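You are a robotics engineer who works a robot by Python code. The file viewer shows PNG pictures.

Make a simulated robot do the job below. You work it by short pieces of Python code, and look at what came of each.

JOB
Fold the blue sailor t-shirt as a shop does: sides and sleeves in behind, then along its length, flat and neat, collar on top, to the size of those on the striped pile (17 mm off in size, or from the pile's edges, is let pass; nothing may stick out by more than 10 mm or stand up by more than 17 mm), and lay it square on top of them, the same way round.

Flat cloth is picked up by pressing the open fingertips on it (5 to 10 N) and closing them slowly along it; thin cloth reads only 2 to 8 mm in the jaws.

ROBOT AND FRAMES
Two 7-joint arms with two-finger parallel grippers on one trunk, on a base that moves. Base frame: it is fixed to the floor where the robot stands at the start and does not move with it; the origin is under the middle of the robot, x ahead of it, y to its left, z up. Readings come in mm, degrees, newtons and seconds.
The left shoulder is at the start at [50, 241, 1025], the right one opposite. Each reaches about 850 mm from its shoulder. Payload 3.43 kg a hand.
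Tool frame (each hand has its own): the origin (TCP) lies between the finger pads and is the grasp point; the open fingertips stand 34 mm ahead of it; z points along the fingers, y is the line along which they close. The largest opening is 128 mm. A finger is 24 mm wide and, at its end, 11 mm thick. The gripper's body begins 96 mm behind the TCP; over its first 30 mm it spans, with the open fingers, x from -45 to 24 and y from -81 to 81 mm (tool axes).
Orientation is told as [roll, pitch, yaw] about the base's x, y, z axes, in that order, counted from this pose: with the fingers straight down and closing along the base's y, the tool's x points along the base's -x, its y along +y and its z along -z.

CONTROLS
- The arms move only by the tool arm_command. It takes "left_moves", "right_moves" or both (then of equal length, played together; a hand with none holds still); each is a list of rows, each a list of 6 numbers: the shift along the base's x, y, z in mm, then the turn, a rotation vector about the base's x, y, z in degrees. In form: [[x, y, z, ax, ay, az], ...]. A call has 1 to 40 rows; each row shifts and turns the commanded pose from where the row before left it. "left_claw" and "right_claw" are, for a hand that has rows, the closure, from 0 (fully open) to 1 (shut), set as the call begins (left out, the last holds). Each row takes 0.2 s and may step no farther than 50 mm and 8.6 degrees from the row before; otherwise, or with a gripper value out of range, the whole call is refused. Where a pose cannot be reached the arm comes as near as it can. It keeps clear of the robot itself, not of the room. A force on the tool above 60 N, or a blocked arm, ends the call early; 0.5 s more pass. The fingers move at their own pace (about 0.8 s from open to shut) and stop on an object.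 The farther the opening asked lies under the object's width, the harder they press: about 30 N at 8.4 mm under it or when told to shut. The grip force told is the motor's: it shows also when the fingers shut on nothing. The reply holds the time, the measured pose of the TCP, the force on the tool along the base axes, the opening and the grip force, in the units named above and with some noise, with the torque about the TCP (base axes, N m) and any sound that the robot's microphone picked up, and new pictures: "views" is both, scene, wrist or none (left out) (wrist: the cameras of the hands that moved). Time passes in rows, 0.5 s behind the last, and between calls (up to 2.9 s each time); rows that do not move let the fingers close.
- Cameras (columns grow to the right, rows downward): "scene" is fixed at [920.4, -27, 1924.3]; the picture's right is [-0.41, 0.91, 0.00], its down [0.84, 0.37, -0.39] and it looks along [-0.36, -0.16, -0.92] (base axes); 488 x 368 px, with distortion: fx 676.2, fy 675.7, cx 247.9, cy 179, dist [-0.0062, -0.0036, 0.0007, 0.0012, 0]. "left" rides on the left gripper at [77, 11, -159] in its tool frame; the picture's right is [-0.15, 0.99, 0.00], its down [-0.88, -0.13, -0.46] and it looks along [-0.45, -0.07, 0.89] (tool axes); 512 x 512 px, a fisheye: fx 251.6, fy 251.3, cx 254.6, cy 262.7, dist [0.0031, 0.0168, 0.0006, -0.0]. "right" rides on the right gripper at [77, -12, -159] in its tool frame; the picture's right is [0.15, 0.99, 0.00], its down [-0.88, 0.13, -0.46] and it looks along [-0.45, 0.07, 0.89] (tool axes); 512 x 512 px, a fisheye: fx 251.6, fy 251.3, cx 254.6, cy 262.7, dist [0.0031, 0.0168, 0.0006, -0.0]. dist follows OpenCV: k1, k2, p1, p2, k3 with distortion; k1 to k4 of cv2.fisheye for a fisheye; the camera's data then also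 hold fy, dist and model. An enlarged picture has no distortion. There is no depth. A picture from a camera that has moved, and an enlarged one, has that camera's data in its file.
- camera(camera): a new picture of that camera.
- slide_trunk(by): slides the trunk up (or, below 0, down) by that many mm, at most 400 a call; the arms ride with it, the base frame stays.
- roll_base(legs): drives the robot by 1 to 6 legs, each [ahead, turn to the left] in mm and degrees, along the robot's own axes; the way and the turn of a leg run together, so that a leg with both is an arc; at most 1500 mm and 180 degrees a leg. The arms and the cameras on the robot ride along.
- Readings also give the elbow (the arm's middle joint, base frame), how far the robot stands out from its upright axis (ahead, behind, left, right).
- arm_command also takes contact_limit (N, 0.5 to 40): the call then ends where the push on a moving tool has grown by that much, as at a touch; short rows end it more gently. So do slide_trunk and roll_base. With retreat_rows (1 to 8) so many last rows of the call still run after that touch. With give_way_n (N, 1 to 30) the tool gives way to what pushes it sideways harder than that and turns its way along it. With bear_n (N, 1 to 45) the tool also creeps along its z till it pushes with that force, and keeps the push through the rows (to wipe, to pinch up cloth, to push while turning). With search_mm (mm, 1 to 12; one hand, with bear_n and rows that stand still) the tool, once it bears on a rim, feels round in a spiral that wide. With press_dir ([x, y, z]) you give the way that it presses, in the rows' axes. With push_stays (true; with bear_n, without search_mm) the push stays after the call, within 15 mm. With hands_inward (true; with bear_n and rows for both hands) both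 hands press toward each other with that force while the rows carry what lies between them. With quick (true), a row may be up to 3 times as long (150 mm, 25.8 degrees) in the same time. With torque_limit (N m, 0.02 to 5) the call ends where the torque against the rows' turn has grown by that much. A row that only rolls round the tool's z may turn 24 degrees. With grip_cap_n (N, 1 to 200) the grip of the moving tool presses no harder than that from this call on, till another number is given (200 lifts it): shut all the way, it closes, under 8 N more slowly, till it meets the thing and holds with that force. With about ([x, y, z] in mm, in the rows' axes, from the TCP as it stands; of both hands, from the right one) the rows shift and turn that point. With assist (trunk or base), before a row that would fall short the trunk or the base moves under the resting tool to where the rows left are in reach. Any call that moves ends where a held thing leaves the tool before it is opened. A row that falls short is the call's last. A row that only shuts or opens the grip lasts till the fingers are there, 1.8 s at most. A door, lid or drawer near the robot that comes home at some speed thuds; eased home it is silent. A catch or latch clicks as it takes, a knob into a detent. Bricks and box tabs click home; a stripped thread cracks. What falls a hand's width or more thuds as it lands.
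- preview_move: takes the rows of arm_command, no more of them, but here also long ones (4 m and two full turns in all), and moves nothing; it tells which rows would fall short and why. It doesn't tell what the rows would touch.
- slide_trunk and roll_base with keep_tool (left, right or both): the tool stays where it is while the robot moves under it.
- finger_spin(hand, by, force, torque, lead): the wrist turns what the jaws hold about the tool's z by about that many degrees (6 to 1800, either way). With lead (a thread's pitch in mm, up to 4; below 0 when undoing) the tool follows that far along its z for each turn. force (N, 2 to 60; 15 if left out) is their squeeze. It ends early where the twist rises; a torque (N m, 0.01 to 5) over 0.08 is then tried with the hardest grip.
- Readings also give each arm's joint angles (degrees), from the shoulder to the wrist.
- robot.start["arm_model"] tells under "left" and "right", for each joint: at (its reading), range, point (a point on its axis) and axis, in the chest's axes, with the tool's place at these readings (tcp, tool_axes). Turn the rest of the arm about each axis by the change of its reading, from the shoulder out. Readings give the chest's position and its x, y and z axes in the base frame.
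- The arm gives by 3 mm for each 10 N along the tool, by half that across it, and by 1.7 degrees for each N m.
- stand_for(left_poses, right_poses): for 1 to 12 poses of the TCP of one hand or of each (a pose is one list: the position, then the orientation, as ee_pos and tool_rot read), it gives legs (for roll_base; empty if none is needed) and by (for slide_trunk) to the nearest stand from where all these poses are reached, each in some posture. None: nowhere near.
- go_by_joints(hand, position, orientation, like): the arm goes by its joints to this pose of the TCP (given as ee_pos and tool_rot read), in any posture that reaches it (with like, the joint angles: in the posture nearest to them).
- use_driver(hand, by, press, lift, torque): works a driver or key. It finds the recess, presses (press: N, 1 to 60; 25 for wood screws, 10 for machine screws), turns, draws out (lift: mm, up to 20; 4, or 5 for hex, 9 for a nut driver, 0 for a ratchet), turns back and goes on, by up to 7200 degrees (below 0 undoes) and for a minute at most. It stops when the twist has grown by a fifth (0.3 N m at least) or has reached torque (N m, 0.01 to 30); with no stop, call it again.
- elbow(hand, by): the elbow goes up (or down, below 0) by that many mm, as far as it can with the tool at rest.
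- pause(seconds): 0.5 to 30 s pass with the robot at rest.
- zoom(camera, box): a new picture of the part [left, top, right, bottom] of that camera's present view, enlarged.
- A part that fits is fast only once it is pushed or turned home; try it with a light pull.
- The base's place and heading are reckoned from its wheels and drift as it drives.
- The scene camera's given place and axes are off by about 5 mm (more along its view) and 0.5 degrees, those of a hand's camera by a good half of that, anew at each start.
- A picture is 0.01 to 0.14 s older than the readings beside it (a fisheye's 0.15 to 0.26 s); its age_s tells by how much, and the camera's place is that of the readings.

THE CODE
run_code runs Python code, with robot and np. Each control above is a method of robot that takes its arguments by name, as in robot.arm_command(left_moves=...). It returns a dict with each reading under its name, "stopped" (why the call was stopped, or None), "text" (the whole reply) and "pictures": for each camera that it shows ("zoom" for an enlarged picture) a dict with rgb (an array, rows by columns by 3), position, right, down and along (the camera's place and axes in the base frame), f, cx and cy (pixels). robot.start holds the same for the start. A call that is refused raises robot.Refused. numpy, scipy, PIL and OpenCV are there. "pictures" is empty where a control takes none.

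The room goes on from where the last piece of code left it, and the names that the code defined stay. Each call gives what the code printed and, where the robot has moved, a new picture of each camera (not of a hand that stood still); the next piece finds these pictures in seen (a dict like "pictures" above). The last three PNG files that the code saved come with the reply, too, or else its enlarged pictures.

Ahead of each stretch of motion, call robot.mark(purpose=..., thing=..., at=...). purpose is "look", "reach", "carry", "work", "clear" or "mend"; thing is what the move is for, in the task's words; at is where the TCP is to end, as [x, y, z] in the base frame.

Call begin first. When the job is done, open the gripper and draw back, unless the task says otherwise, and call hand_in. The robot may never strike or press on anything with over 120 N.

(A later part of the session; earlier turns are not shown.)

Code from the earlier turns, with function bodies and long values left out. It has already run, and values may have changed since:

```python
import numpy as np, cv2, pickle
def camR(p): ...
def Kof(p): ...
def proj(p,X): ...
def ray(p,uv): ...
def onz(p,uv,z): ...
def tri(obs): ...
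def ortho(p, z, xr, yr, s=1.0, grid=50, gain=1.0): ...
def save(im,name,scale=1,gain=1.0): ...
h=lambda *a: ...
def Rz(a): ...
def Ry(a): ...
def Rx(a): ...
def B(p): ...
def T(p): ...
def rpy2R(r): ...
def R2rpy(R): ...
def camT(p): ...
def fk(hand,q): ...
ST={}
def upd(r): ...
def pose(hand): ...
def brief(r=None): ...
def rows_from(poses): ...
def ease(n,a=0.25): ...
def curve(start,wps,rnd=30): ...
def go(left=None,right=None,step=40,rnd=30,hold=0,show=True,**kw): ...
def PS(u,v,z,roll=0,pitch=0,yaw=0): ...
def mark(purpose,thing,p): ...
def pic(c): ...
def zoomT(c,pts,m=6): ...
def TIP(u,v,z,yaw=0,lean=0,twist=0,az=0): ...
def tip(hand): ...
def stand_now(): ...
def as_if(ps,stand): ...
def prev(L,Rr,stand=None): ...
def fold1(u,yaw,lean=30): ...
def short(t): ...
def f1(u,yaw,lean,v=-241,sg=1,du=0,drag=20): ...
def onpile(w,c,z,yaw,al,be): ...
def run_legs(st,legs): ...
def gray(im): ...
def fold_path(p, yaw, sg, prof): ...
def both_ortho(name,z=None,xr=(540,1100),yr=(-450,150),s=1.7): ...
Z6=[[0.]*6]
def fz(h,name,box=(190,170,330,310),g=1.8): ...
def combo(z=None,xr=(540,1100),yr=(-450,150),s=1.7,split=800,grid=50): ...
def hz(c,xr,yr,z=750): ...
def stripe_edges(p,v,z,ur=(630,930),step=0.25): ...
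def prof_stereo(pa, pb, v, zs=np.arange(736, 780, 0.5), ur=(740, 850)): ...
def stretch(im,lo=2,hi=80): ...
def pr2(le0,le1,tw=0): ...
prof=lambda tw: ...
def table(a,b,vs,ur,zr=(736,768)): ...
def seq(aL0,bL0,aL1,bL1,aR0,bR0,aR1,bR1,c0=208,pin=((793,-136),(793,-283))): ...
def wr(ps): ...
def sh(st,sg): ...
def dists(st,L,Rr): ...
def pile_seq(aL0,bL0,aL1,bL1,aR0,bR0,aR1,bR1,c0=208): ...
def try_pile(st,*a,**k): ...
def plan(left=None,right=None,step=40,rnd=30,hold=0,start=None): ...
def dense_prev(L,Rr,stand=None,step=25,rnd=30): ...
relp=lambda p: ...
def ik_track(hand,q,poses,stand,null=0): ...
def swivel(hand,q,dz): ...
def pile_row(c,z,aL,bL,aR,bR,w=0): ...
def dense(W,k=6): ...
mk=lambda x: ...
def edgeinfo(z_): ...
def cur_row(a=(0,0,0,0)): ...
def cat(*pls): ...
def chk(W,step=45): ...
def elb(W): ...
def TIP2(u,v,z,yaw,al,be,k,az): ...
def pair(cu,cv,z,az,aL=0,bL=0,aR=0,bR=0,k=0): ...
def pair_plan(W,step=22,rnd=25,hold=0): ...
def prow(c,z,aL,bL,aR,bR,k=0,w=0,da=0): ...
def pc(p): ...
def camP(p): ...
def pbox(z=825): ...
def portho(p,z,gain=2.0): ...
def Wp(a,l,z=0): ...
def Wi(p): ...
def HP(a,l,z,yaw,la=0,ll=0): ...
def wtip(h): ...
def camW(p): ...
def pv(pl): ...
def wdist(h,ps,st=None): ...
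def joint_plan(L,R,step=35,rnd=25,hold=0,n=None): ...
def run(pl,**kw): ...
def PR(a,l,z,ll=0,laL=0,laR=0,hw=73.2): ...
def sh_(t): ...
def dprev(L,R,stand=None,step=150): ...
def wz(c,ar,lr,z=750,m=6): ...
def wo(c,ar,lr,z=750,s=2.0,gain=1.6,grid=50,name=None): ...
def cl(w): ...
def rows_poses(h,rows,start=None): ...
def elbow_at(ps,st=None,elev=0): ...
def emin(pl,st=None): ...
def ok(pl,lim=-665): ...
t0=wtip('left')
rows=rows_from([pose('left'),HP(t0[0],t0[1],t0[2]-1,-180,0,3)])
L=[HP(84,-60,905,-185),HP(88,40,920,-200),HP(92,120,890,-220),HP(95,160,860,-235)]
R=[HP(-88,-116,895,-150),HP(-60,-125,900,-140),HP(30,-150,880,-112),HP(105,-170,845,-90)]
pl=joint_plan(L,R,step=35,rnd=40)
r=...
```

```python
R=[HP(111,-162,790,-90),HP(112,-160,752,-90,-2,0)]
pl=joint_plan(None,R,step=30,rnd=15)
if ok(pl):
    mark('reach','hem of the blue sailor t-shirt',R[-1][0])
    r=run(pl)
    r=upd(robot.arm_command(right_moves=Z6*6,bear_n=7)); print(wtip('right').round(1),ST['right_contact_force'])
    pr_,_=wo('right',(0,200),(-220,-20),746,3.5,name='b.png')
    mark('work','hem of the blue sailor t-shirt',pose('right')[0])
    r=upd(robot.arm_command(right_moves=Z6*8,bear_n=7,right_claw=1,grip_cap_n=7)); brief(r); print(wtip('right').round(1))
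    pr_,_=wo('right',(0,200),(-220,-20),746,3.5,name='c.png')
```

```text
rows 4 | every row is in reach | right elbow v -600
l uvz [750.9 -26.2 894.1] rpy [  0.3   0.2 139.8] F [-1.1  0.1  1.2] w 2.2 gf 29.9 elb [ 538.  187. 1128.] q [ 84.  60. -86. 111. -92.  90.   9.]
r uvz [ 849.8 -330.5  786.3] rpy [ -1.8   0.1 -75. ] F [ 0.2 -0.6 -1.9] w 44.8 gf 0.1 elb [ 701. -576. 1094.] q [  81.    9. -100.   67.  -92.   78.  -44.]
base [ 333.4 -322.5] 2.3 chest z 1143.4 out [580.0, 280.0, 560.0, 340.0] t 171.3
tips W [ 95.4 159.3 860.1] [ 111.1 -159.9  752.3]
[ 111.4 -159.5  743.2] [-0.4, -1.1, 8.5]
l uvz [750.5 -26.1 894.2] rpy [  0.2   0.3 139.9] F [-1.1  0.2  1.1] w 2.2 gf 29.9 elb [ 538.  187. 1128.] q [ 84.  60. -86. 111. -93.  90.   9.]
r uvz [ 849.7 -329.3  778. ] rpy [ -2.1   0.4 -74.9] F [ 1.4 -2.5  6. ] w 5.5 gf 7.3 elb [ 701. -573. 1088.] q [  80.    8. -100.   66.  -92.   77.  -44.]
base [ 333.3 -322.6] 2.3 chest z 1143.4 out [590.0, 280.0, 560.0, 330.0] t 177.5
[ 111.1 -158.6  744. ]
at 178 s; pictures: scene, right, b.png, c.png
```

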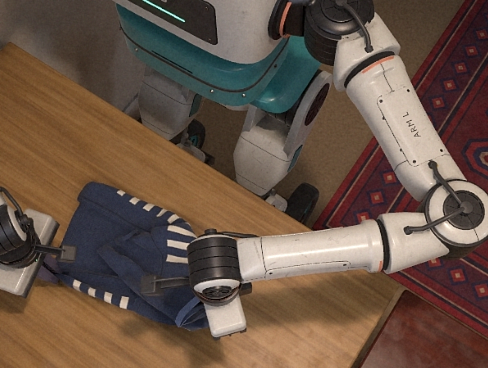

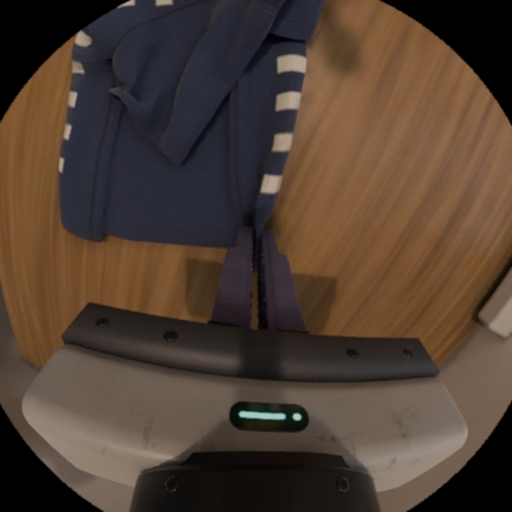

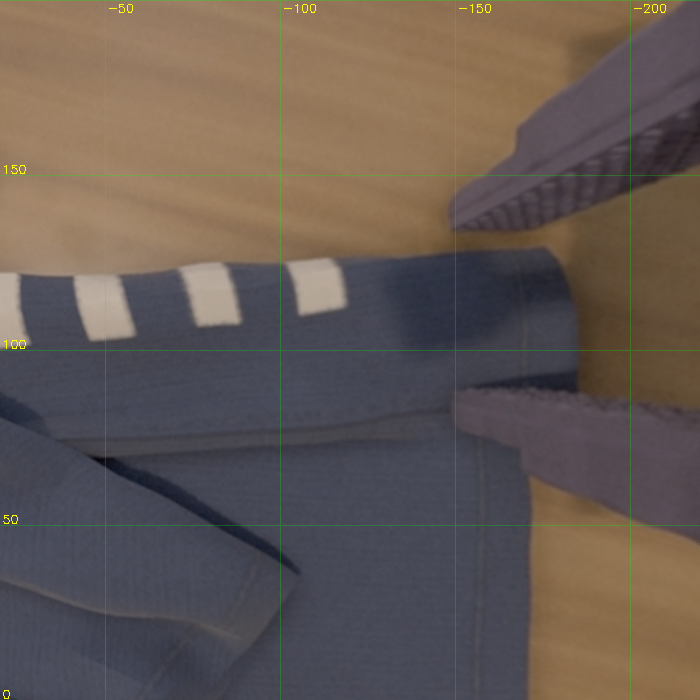

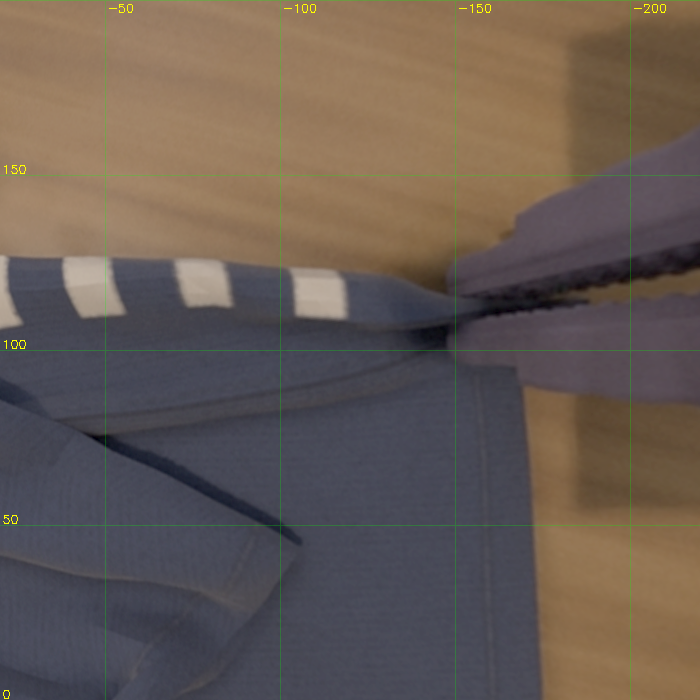

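```python
pr_,_=wo('right',(-140,220),(-260,160),748,2.2,name='c.png')
ps_,_=wo('scene',(-160,220),(-260,260),750,1.8,name='a.png')
L=[HP(105,175,880,-245,3),HP(135,215,960,-260,10),HP(185,238,1050,-270,18),HP(215,242,1085,-270,20)]
R=[HP(116,-158,800,-90,2),HP(135,-156,930,-90,10),HP(185,-154,1070,-90,18),HP(215,-152,1120,-90,20)]
pl=joint_plan(L,R,step=30,rnd=40); ok(pl)
print([round(np.linalg.norm((a[0]+34*a[1][:,2])-(b[0]+34*b[1][:,2]))) for a,b in zip(L,R)])
```

```text
rows 16 | every row is in reach | right elbow v -604
[343, 372, 393, 396]
at 178 s; pictures: scene, c.png, a.png
```

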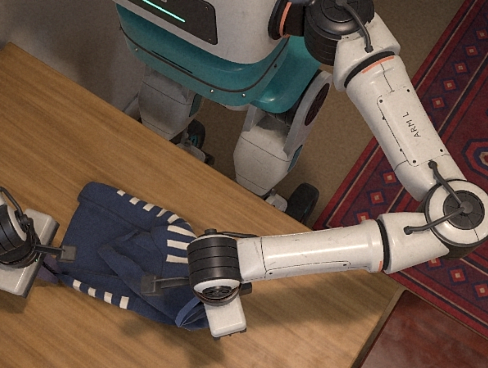

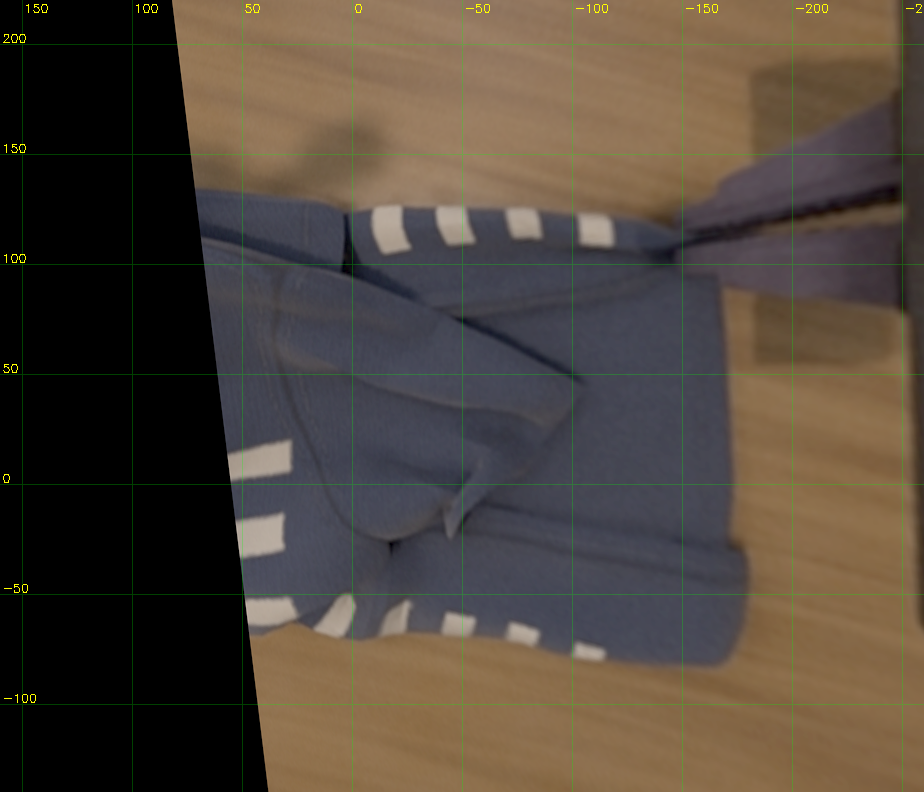

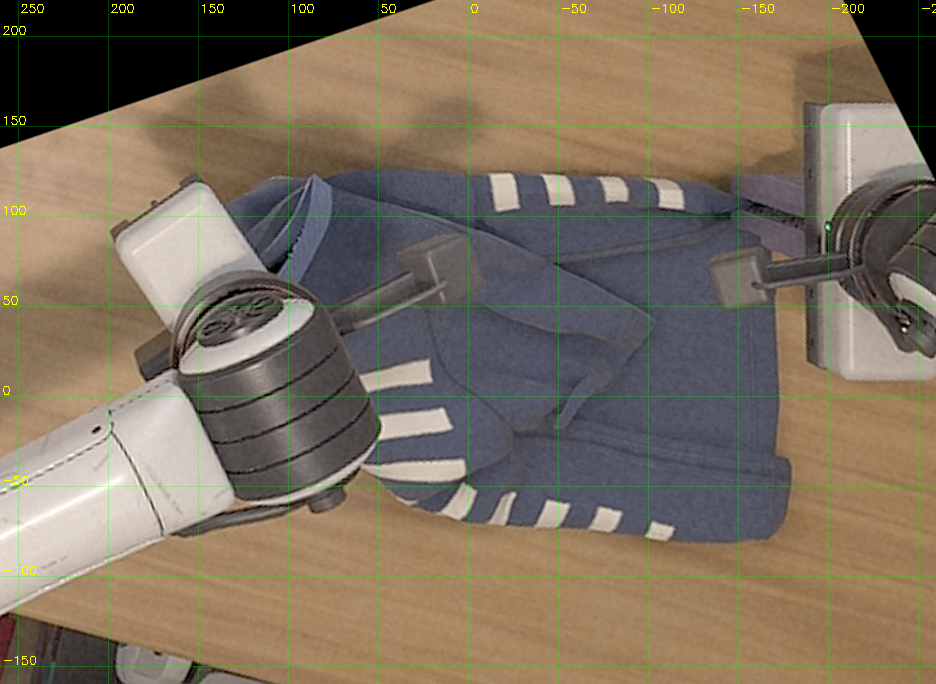

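```python
mark('work','blue sailor t-shirt',L[-1][0])
r=run(pl,right_claw=1,left_claw=1,grip_cap_n=25)
```

```text
l uvz [ 834.    81.1 1117.1] rpy [-2.00e+01 -1.00e-01  1.05e+02] F [-0.9  0.9 -1.4] w 2.2 gf 30.4 elb [ 526.  190. 1196.] q [107.  61. -76.  94. -95. 104. -47.]
r uvz [ 935.  -300.6 1147.6] rpy [ 20.2  -0.2 -75. ] F [-0.1  0.5 -0.6] w 4.5 gf 30.2 elb [ 680. -542. 1267.] q [113.   2. -84.  52. -88.  93. -52.]
base [ 333.4 -322.5] 2.3 chest z 1143.7 out [630.0, 280.0, 570.0, 300.0] t 181.2
tips W [ 215.1  241.7 1085.2] [ 214.  -153.3 1115.7]
at 181 s; pictures: scene, right, left
```

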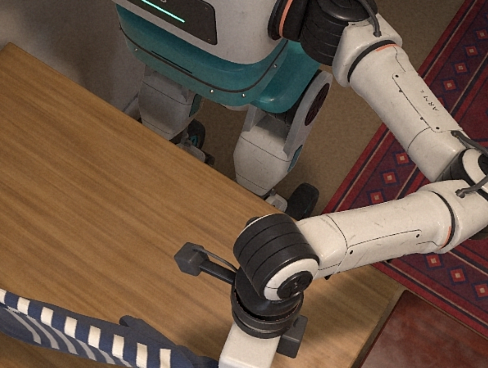

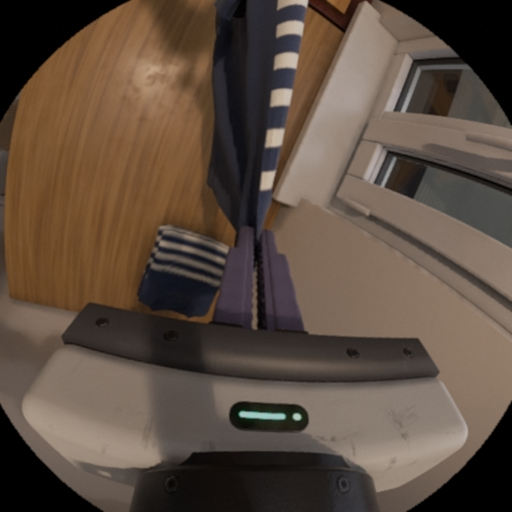

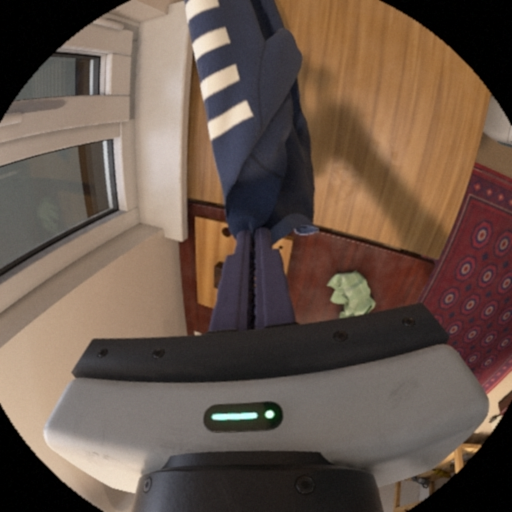

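```python
zl=robot.zoom(camera='left',box=[150,0,400,250])['pictures']['zoom']; save(zl['rgb'],'a.png',scale=1.6,gain=2.0)
zr=robot.zoom(camera='right',box=[130,0,380,250])['pictures']['zoom']; save(zr['rgb'],'b.png',scale=1.6,gain=2.4)
zs=robot.zoom(camera='scene',box=[0,230,260,368])['pictures']['zoom']; save(zs['rgb'],'c.png',scale=2,gain=1.6)
print(zl['rgb'].shape,zs['rgb'].shape)
```

```text
(512, 512, 3) (372, 488, 3)
at 183 s; pictures: a.png, b.png, c.png
```

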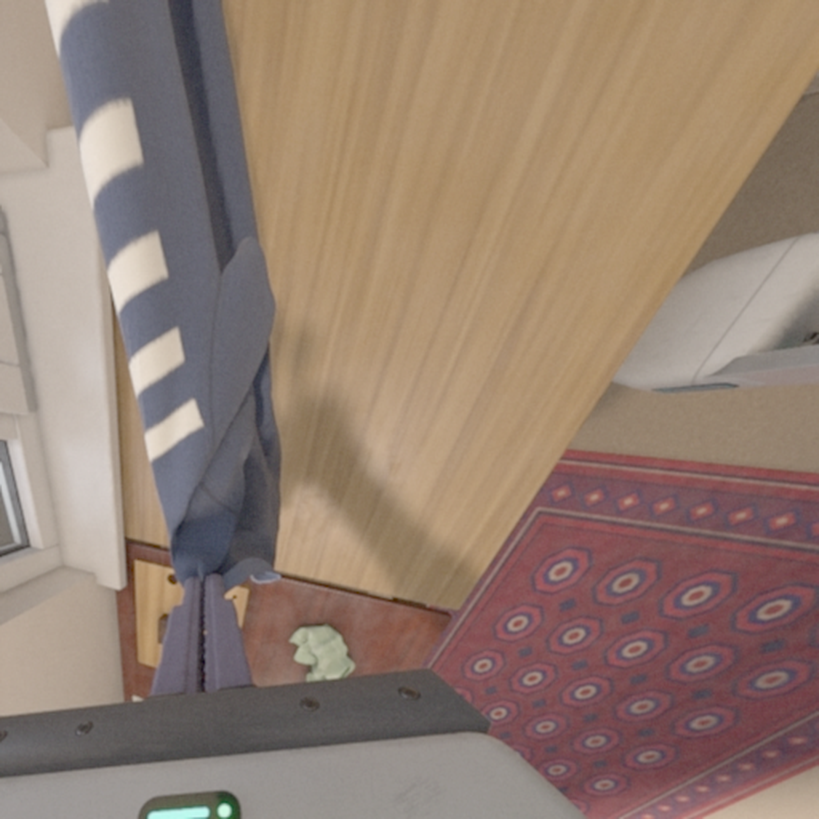

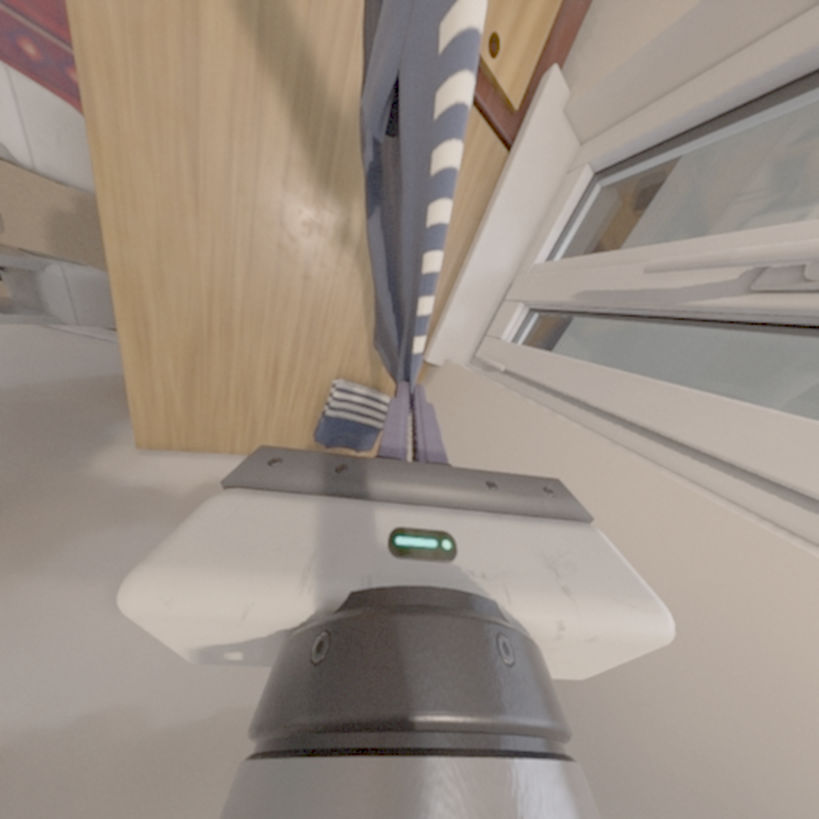

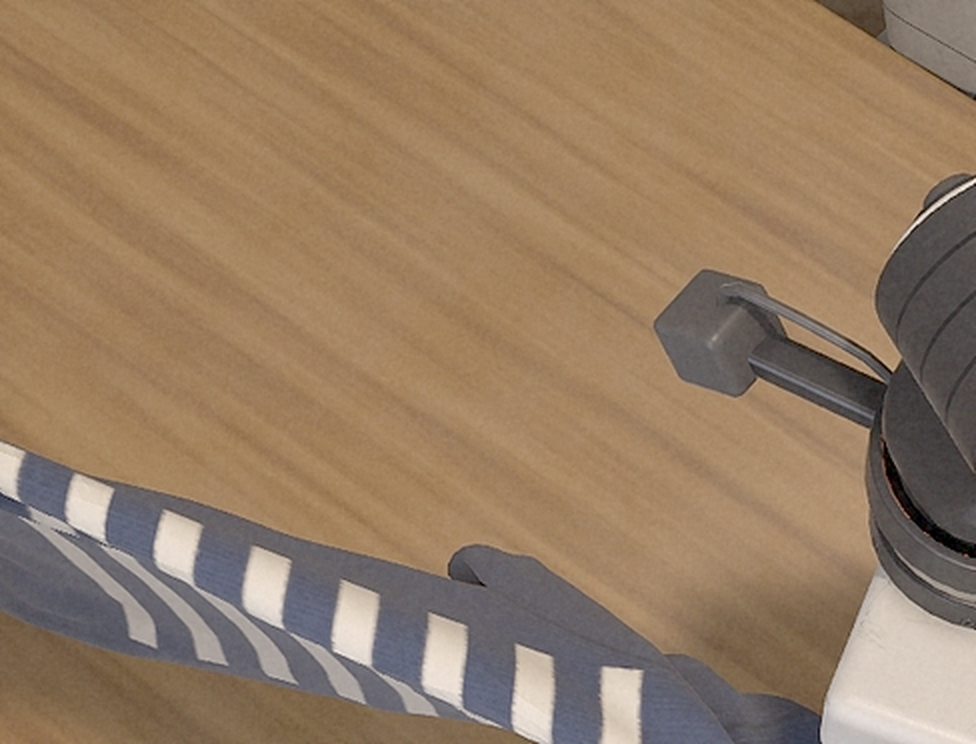

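```python
def op1(lr=-140,llR=-20,laE=-5,aR=-130,aL=-105):
    L=[HP(205,245,1065,-270,18),HP(55,250,910,-270,8),HP(-60,254,795,-270,0),HP(aL,255,760,-270,0)]
    R=[HP(205,-150,1092,-90,18),HP(45,-145,925,-90,5,llR*0.6),HP(-82,lr,795,-90,laE,llR),HP(aR,lr,757,-90,laE,llR)]
    return L,R
for kw in(dict(),dict(llR=-15),dict(llR=-25,laE=-10),dict(llR=-20,laE=0)):
    L,R=op1(**kw); pl=joint_plan(L,R,step=25,rnd=25); print(kw); ok(pl)
```

```text
{}
rows 23 | left hand would fall short: row 21, 22 (row 21: joint 4 at its end (1 is at the shoulder); short by 15.0 mm and 0.0 degrees; the last pose is in reach with the trunk moved by 50.0 mm; with assist the robot looks for a place from which the rows are in reach) | right elbow v -583
{'llR': -15}
rows 23 | left hand would fall short: row 21, 22 (row 21: joint 4 at its end (1 is at the shoulder); short by 16.0 mm and 0.0 degrees; the last pose is in reach with the trunk moved by 50.0 mm; with assist the robot looks for a place from which the rows are in reach) | right elbow v -596
{'llR': -25, 'laE': -10}
rows 23 | left hand would fall short: row 21, 22 (row 21: joint 4 at its end (1 is at the shoulder); short by 15.0 mm and 0.0 degrees; the last pose is in reach with the trunk moved by 50.0 mm; with assist the robot looks for a place from which the rows are in reach) | right elbow v -574
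{'llR': -20, 'laE': 0}
rows 23 | left hand would fall short: row 21, 22 (row 21: joint 4 at its end (1 is at the shoulder); short by 16.0 mm and 0.0 degrees; the last pose is in reach with the trunk moved by 50.0 mm; with assist the robot looks for a place from which the rows are in reach) | right elbow v -583
at 183 s; pictures: scene
```

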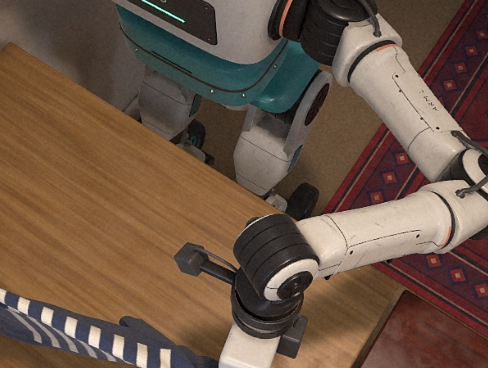

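```python
L=[HP(205,242,1065,-270,18),HP(58,242,912,-270,5,-4),HP(-55,242,797,-270,-8,-8),HP(-98,242,760,-270,-10,-8)]
R=[HP(205,-153,1092,-90,18),HP(45,-153,925,-90,5,-9),HP(-82,-152,795,-90,-3,-15),HP(-128,-152,757,-90,-3,-15)]
pl=joint_plan(L,R,step=25,rnd=25)
if ok(pl):
    mark('work','blue sailor t-shirt',L[-1][0])
    r=run(pl)
    ps_,_=wo('scene',(-180,260),(-230,320),745,1.8,name='a.png')
    pl_,_=wo('left',(-180,260),(-100,320),745,2,name='b.png')
    pr_,_=wo('right',(-180,260),(-230,150),745,2,name='c.png')
```

```text
rows 23 | every row is in reach | right elbow v -605
l uvz [547.2   9.  793.1] rpy [  9.7   8.1 105. ] F [-1.4  1.3  1.4] w 2.2 gf 29.8 elb [ 367.  233. 1141.] q [ 66.  93. -97. 136. -98.  67. -36.]
r uvz [ 616.1 -376.1  789.8] rpy [ -2.7 -15.  -75.3] F [ 2.6  1.2 -0.7] w 4.5 gf 29.9 elb [ 703. -586. 1109.] q [  85.   10. -111.  118. -100.   88.    7.]
base [ 333.4 -322.5] 2.3 chest z 1143.7 out [420.0, 280.0, 610.0, 340.0] t 187.6
tips W [-97.9 241.5 759.9] [-126.9 -152.3  757. ]
at 188 s; pictures: scene, right, left, a.png, b.png, c.png
```

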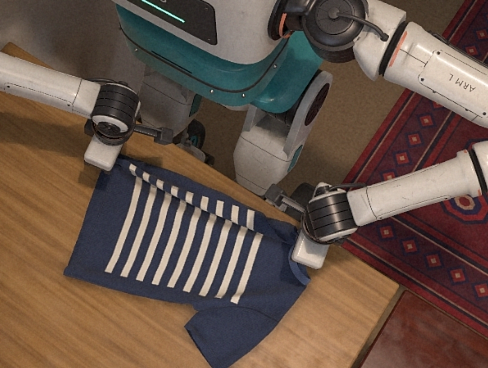

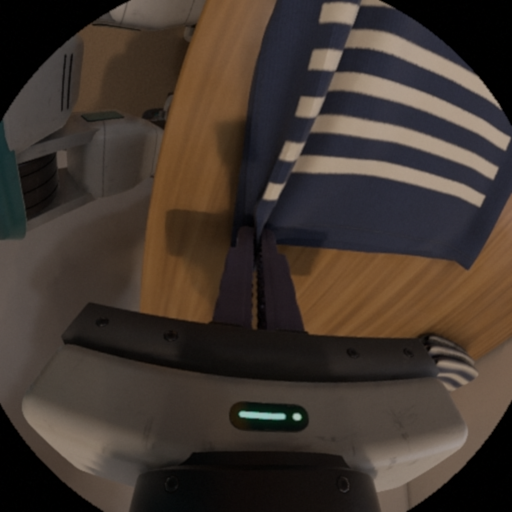

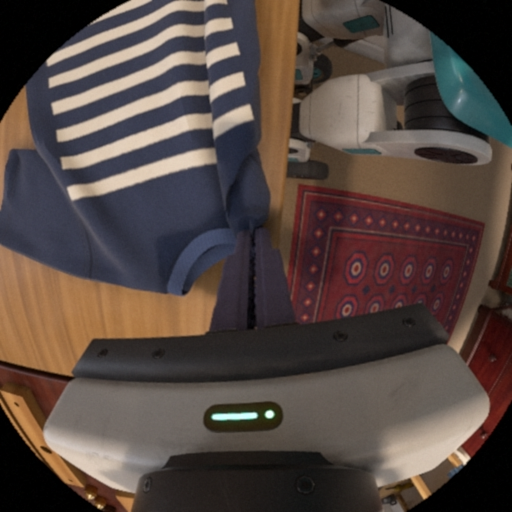

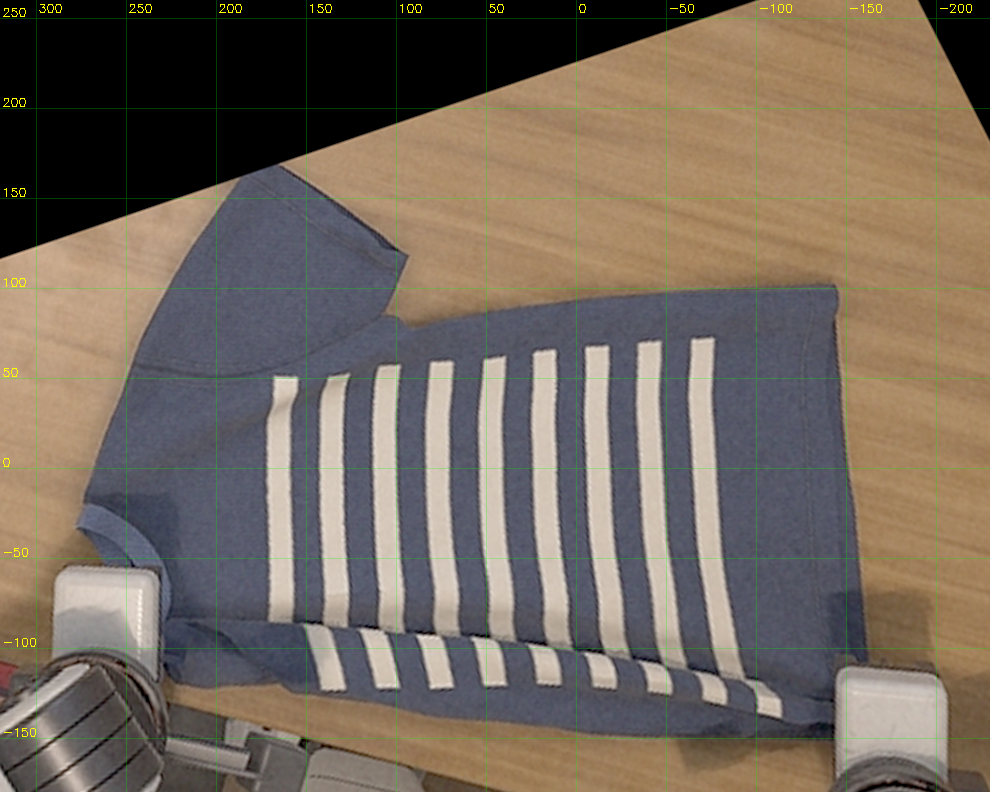

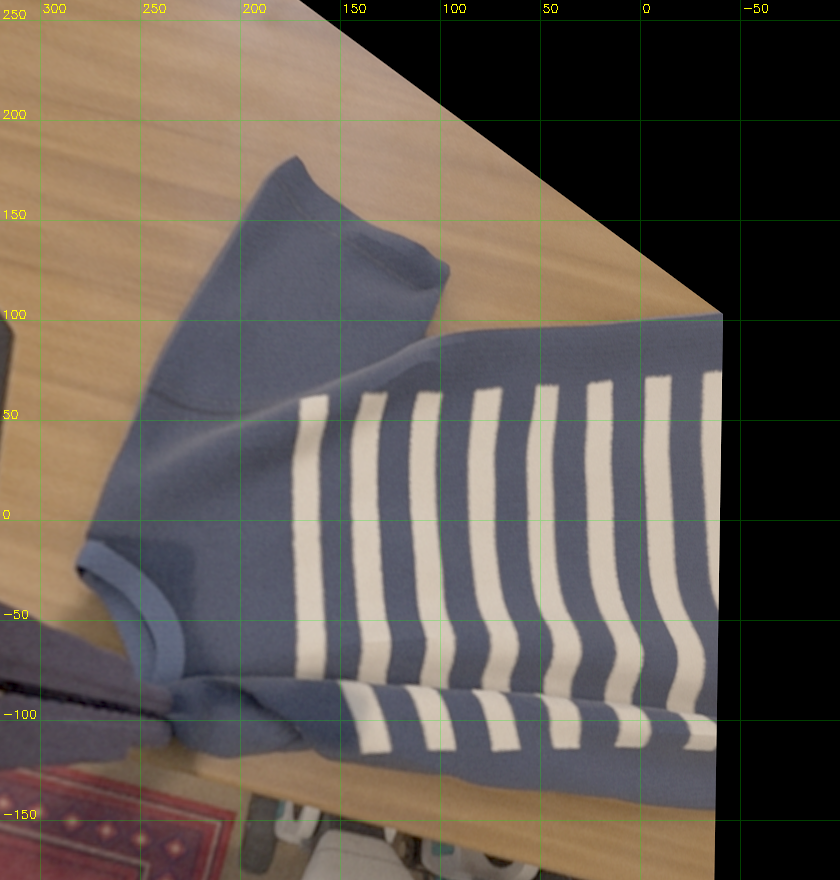

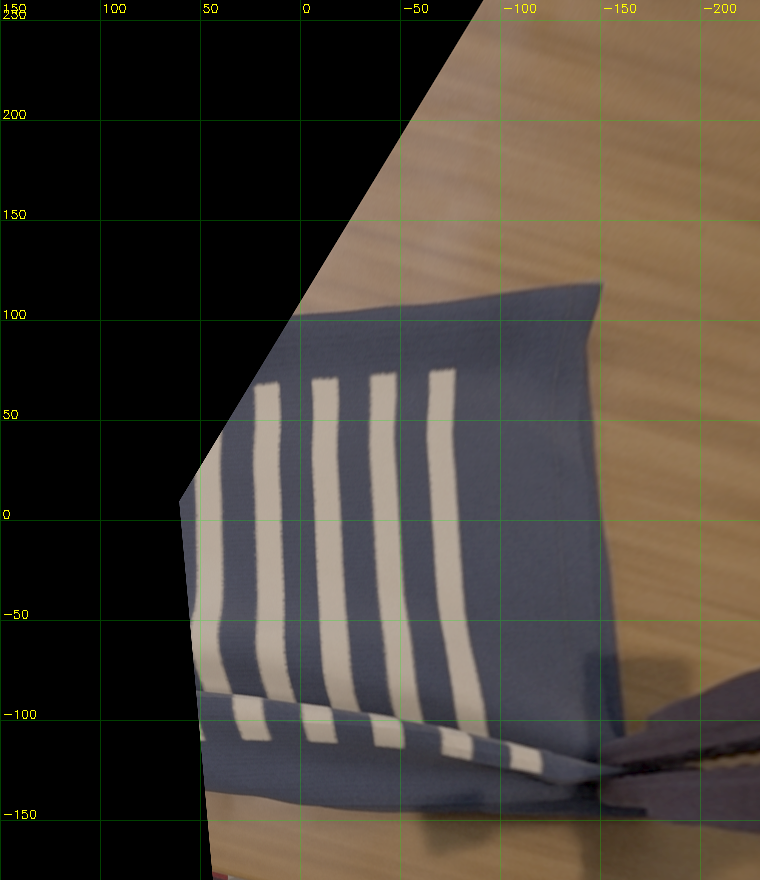

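```python
L=[HP(-100,244,800,-270,-10,-8),HP(-60,240,830,-270,-5,-4),HP(12,236,810,-270)]
R=[HP(-130,-152,797,-90,-3,-15),HP(-70,-140,830,-90,-2,-8),HP(34,-115,810,-90)]
pl=joint_plan(L,R,step=35,rnd=25)
if ok(pl):
    mark('clear','blue sailor t-shirt',pose('left')[0])
    upd(robot.arm_command(left_moves=Z6,right_moves=Z6,left_claw=cl(26),right_claw=cl(26)))
    mark('reach','side fold line of the blue sailor t-shirt',L[-1][0])
    r=run(pl,left_claw=cl(42),right_claw=cl(42))
    ps_,_=wo('scene',(-180,220),(-200,320),742,1.8,name='a.png')
    pl_,_=wo('left',(-120,190),(60,300),741,3,name='b.png')
    pr_,_=wo('right',(-120,150),(-170,70),741,3,name='c.png')
```

```text
rows 8 | every row is in reach | right elbow v -617
l uvz [651.5  26.5 843.9] rpy [3.000e-01 1.000e-01 1.049e+02] F [-2.1  0.2  0. ] w 42.2 gf 0.0 elb [ 434.  227. 1130.] q [ 80.  81. -93. 129. -99.  81. -29.]
r uvz [ 762.8 -307.6  843.7] rpy [ -0.5  -0.2 -75.1] F [ 0.6 -0.8  0.4] w 41.5 gf 0.2 elb [ 703. -597. 1127.] q [ 88.  12. -98.  92. -92.  82. -23.]
base [ 333.4 -322.6] 2.3 chest z 1143.0 out [500.0, 280.0, 610.0, 350.0] t 190.7
tips W [ 12.9 236.1 809.9] [  33.8 -115.5  809.7]
at 191 s; pictures: scene, right, left, a.png, b.png, c.png
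```

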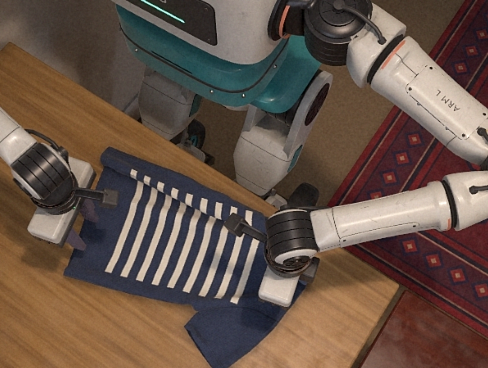

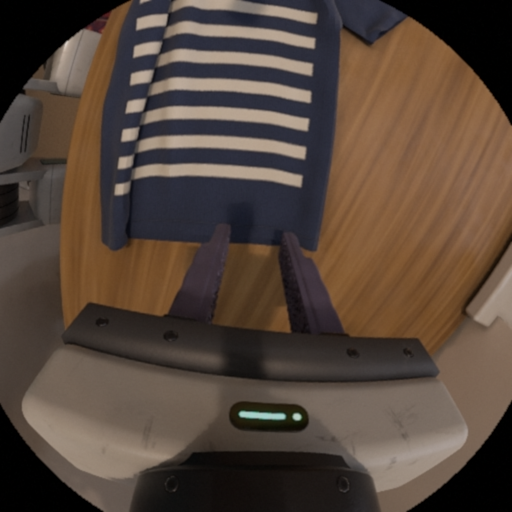

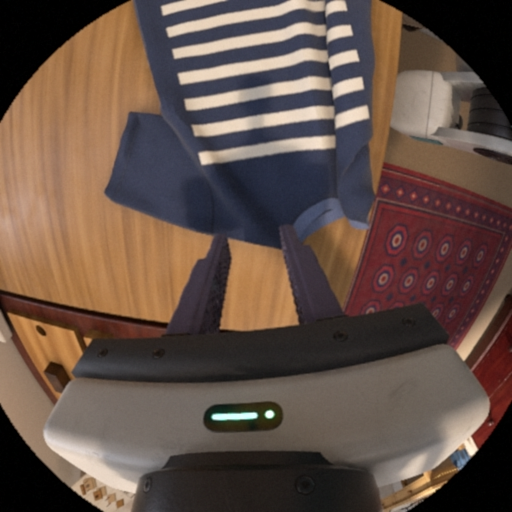

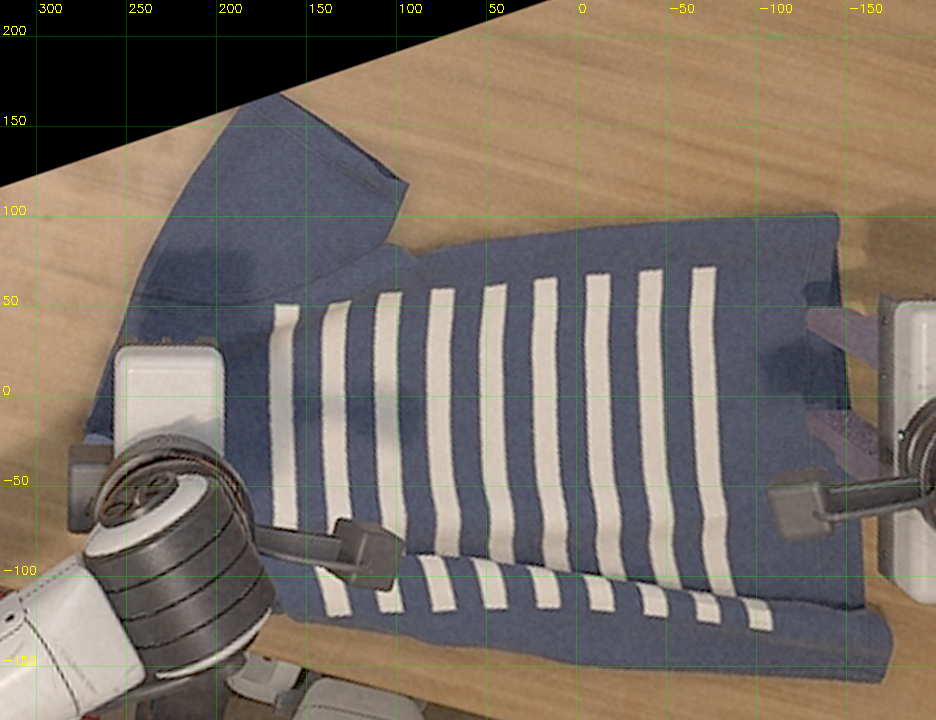

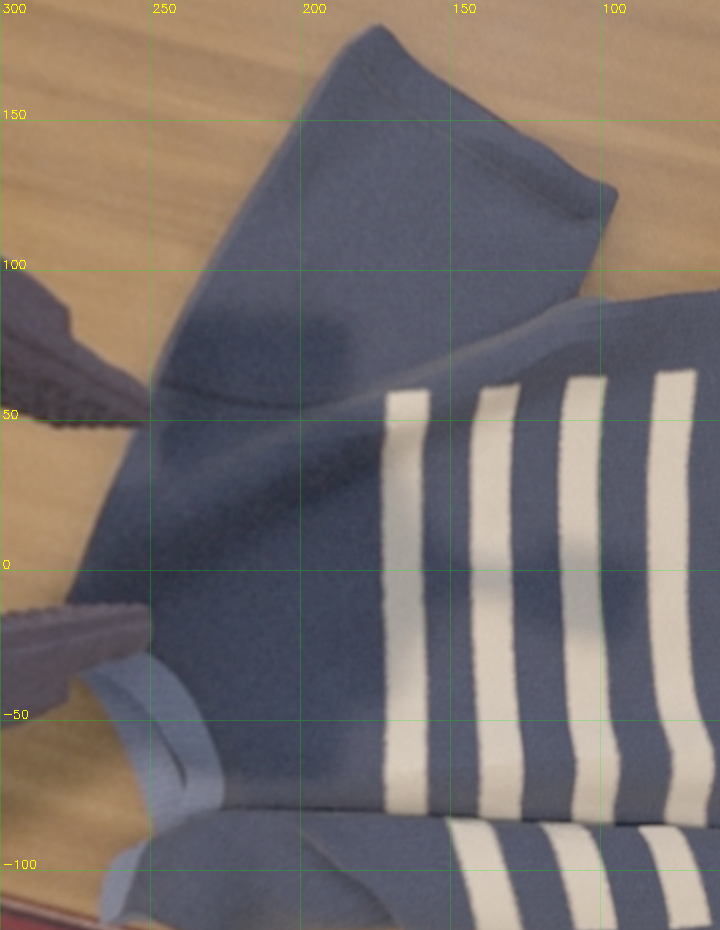

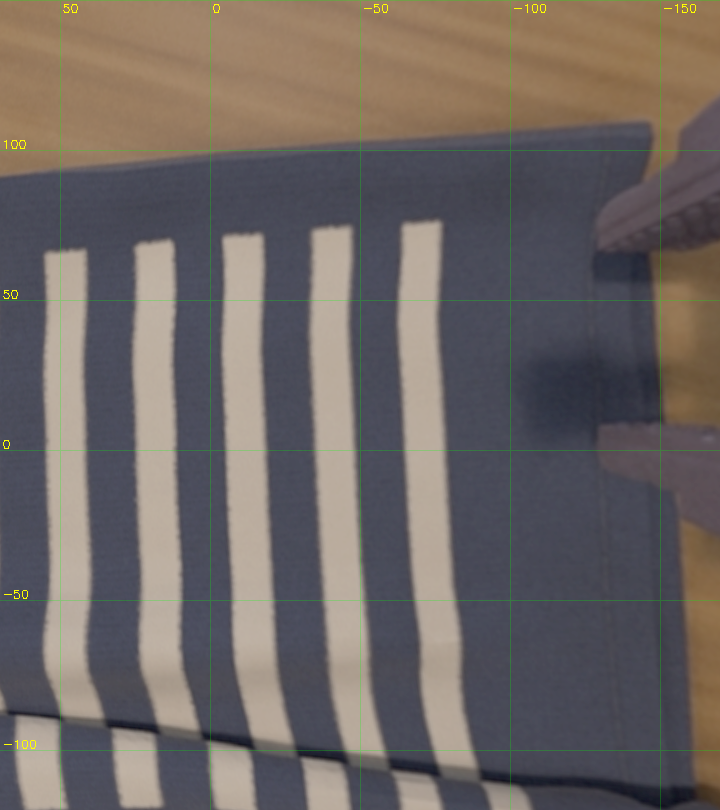

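```python
def op2(llR=0,laE=18,aE=-62,lR=-148,span=356):
    top=[(30,900,3),(150,1035,18),(290,1088,33)]
    lay=[(270,1062,33),(100,890,25),(20,812,20),(-35,768,laE),(aE,752,laE)]
    Lt=[HP(22.5,236,780,-267),HP(25,234,900,-267,3),HP(150,220,1035,-269,18),HP(290,lR+span,1088,-270,33)]
    Rt=[HP(41,-116,780,-87),HP(40,-119,900,-87,3),HP(155,-134,1035,-89,18),HP(290,lR,1088,-90,33)]
    Ll=[HP(a,lR+span,z,-270,la) for a,z,la in lay]
    Rl=[HP(a,lR,z,-90,la,llR*min(1,i/3)) for i,(a,z,la) in enumerate(lay)]
    return Lt,Rt,Ll,Rl
for kw in(dict(),dict(llR=-8),dict(laE=12),dict(lR=-130)):
    Lt,Rt,Ll,Rl=op2(**kw); print(kw); pl=joint_plan(Lt+Ll,Rt+Rl,step=38,rnd=25); ok(pl)
```

```text
{}
rows 28 | left hand would fall short: row 24, 25, 26, 27, 28 (row 24: joint 4 at its end (1 is at the shoulder); short by 22.0 mm and 1.0 degrees; the last pose is in reach with the trunk moved by 50.0 mm; with assist the robot looks for a place from which the rows are in reach) | right elbow v -670
{'llR': -8}
rows 28 | left hand would fall short: row 24, 25, 26, 27, 28 (row 24: joint 4 at its end (1 is at the shoulder); short by 22.0 mm and 1.0 degrees; the last pose is in reach with the trunk moved by 50.0 mm; with assist the robot looks for a place from which the rows are in reach) | right elbow v -642
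{'laE': 12}
rows 28 | left hand would fall short: row 24, 25, 26, 27, 28 (row 24: joint 4 at its end (1 is at the shoulder); short by 19.0 mm and 1.0 degrees; the last pose is in reach with the trunk moved by 50.0 mm; with assist the robot looks for a place from which the rows are in reach) | right elbow v -668
{'lR': -130}
rows 28 | left hand would fall short: row 24, 25, 26, 27, 28 (row 24: joint 4 at its end (1 is at the shoulder); short by 19.0 mm and 1.0 degrees; the last pose is in reach with the trunk moved by 50.0 mm; with assist the robot looks for a place from which the rows are in reach) | right elbow v -650
at 191 s; pictures: scene
```

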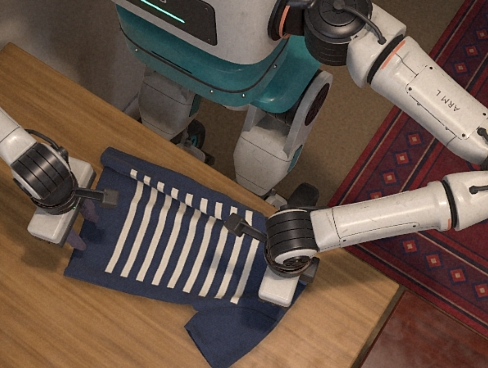

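```python
st=stand_now(); st2=(st[0],st[1],st[2],st[3]+80)
for kw in(dict(llR=-6,lR=-140),dict(llR=-8,lR=-148)):
    Lt,Rt,Ll,Rl=op2(**kw); print(kw, sh_(dprev(Lt[1:]+Ll,Rt[1:]+Rl,st2)), min(round(elbow_at(p,st2)[1]) for p in Rt+Rl))
L=[HP(22.5,236,752,-267)]; R=[HP(41,-116,752,-87)]
pl=joint_plan(L,R,step=25)
if ok(pl):
    mark('reach','side fold line of the blue sailor t-shirt',L[-1][0])
    r=run(pl)
    r=upd(robot.arm_command(left_moves=Z6*7,right_moves=Z6*7,bear_n=7)); brief(r); print(wtip('left').round(1),wtip('right').round(1))
    pl_,_=wo('left',(-80,140),(130,300),741,4,name='b.png')
    pr_,_=wo('right',(-80,140),(-170,0),741,4,name='c.png')
```

```text
{'llR': -6, 'lR': -140} every row is in reach |  -632
{'llR': -8, 'lR': -148} every row is in reach |  -637
rows 3 | every row is in reach | right elbow v -597
l uvz [660.3  28.7 785.1] rpy [ -0.3  -0.4 108.1] F [-1.2  1.4  0.6] w 42.2 gf 0.0 elb [ 452.  222. 1115.] q [  73.   77.  -96.  123. -107.   73.  -25.]
r uvz [ 768.7 -306.3  785.9] rpy [  0.3   0.  -71.7] F [ 2.   1.5 -0.7] w 41.5 gf 0.1 elb [ 701. -590. 1097.] q [  82.   11. -102.   88.  -98.   76.  -28.]
base [ 333.4 -322.5] 2.3 chest z 1143.0 out [500.0, 280.0, 600.0, 340.0] t 191.7
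tips W [ 22.3 236.2 751.1] [  40.3 -115.6  751.9]
l uvz [660.   28.5 776.6] rpy [ -0.4  -0.3 108. ] F [-0.5  2.2  7.5] w 42.2 gf 0.0 elb [ 453.  221. 1112.] q [  72.   77.  -97.  123. -108.   72.  -25.]
r uvz [ 769.4 -306.2  776.6] rpy [  0.3   0.1 -71.8] F [-0.1 -1.2  8.3] w 41.5 gf 0.5 elb [ 701. -588. 1091.] q [  81.   11. -103.   87.  -98.   75.  -28.]
base [ 333.4 -322.6] 2.3 chest z 1143.1 out [500.0, 280.0, 600.0, 340.0] t 193.3
[ 22.1 236.1 742.6] [  41.  -115.6  742.6]
at 194 s; pictures: scene, right, left, b.png, c.png
```

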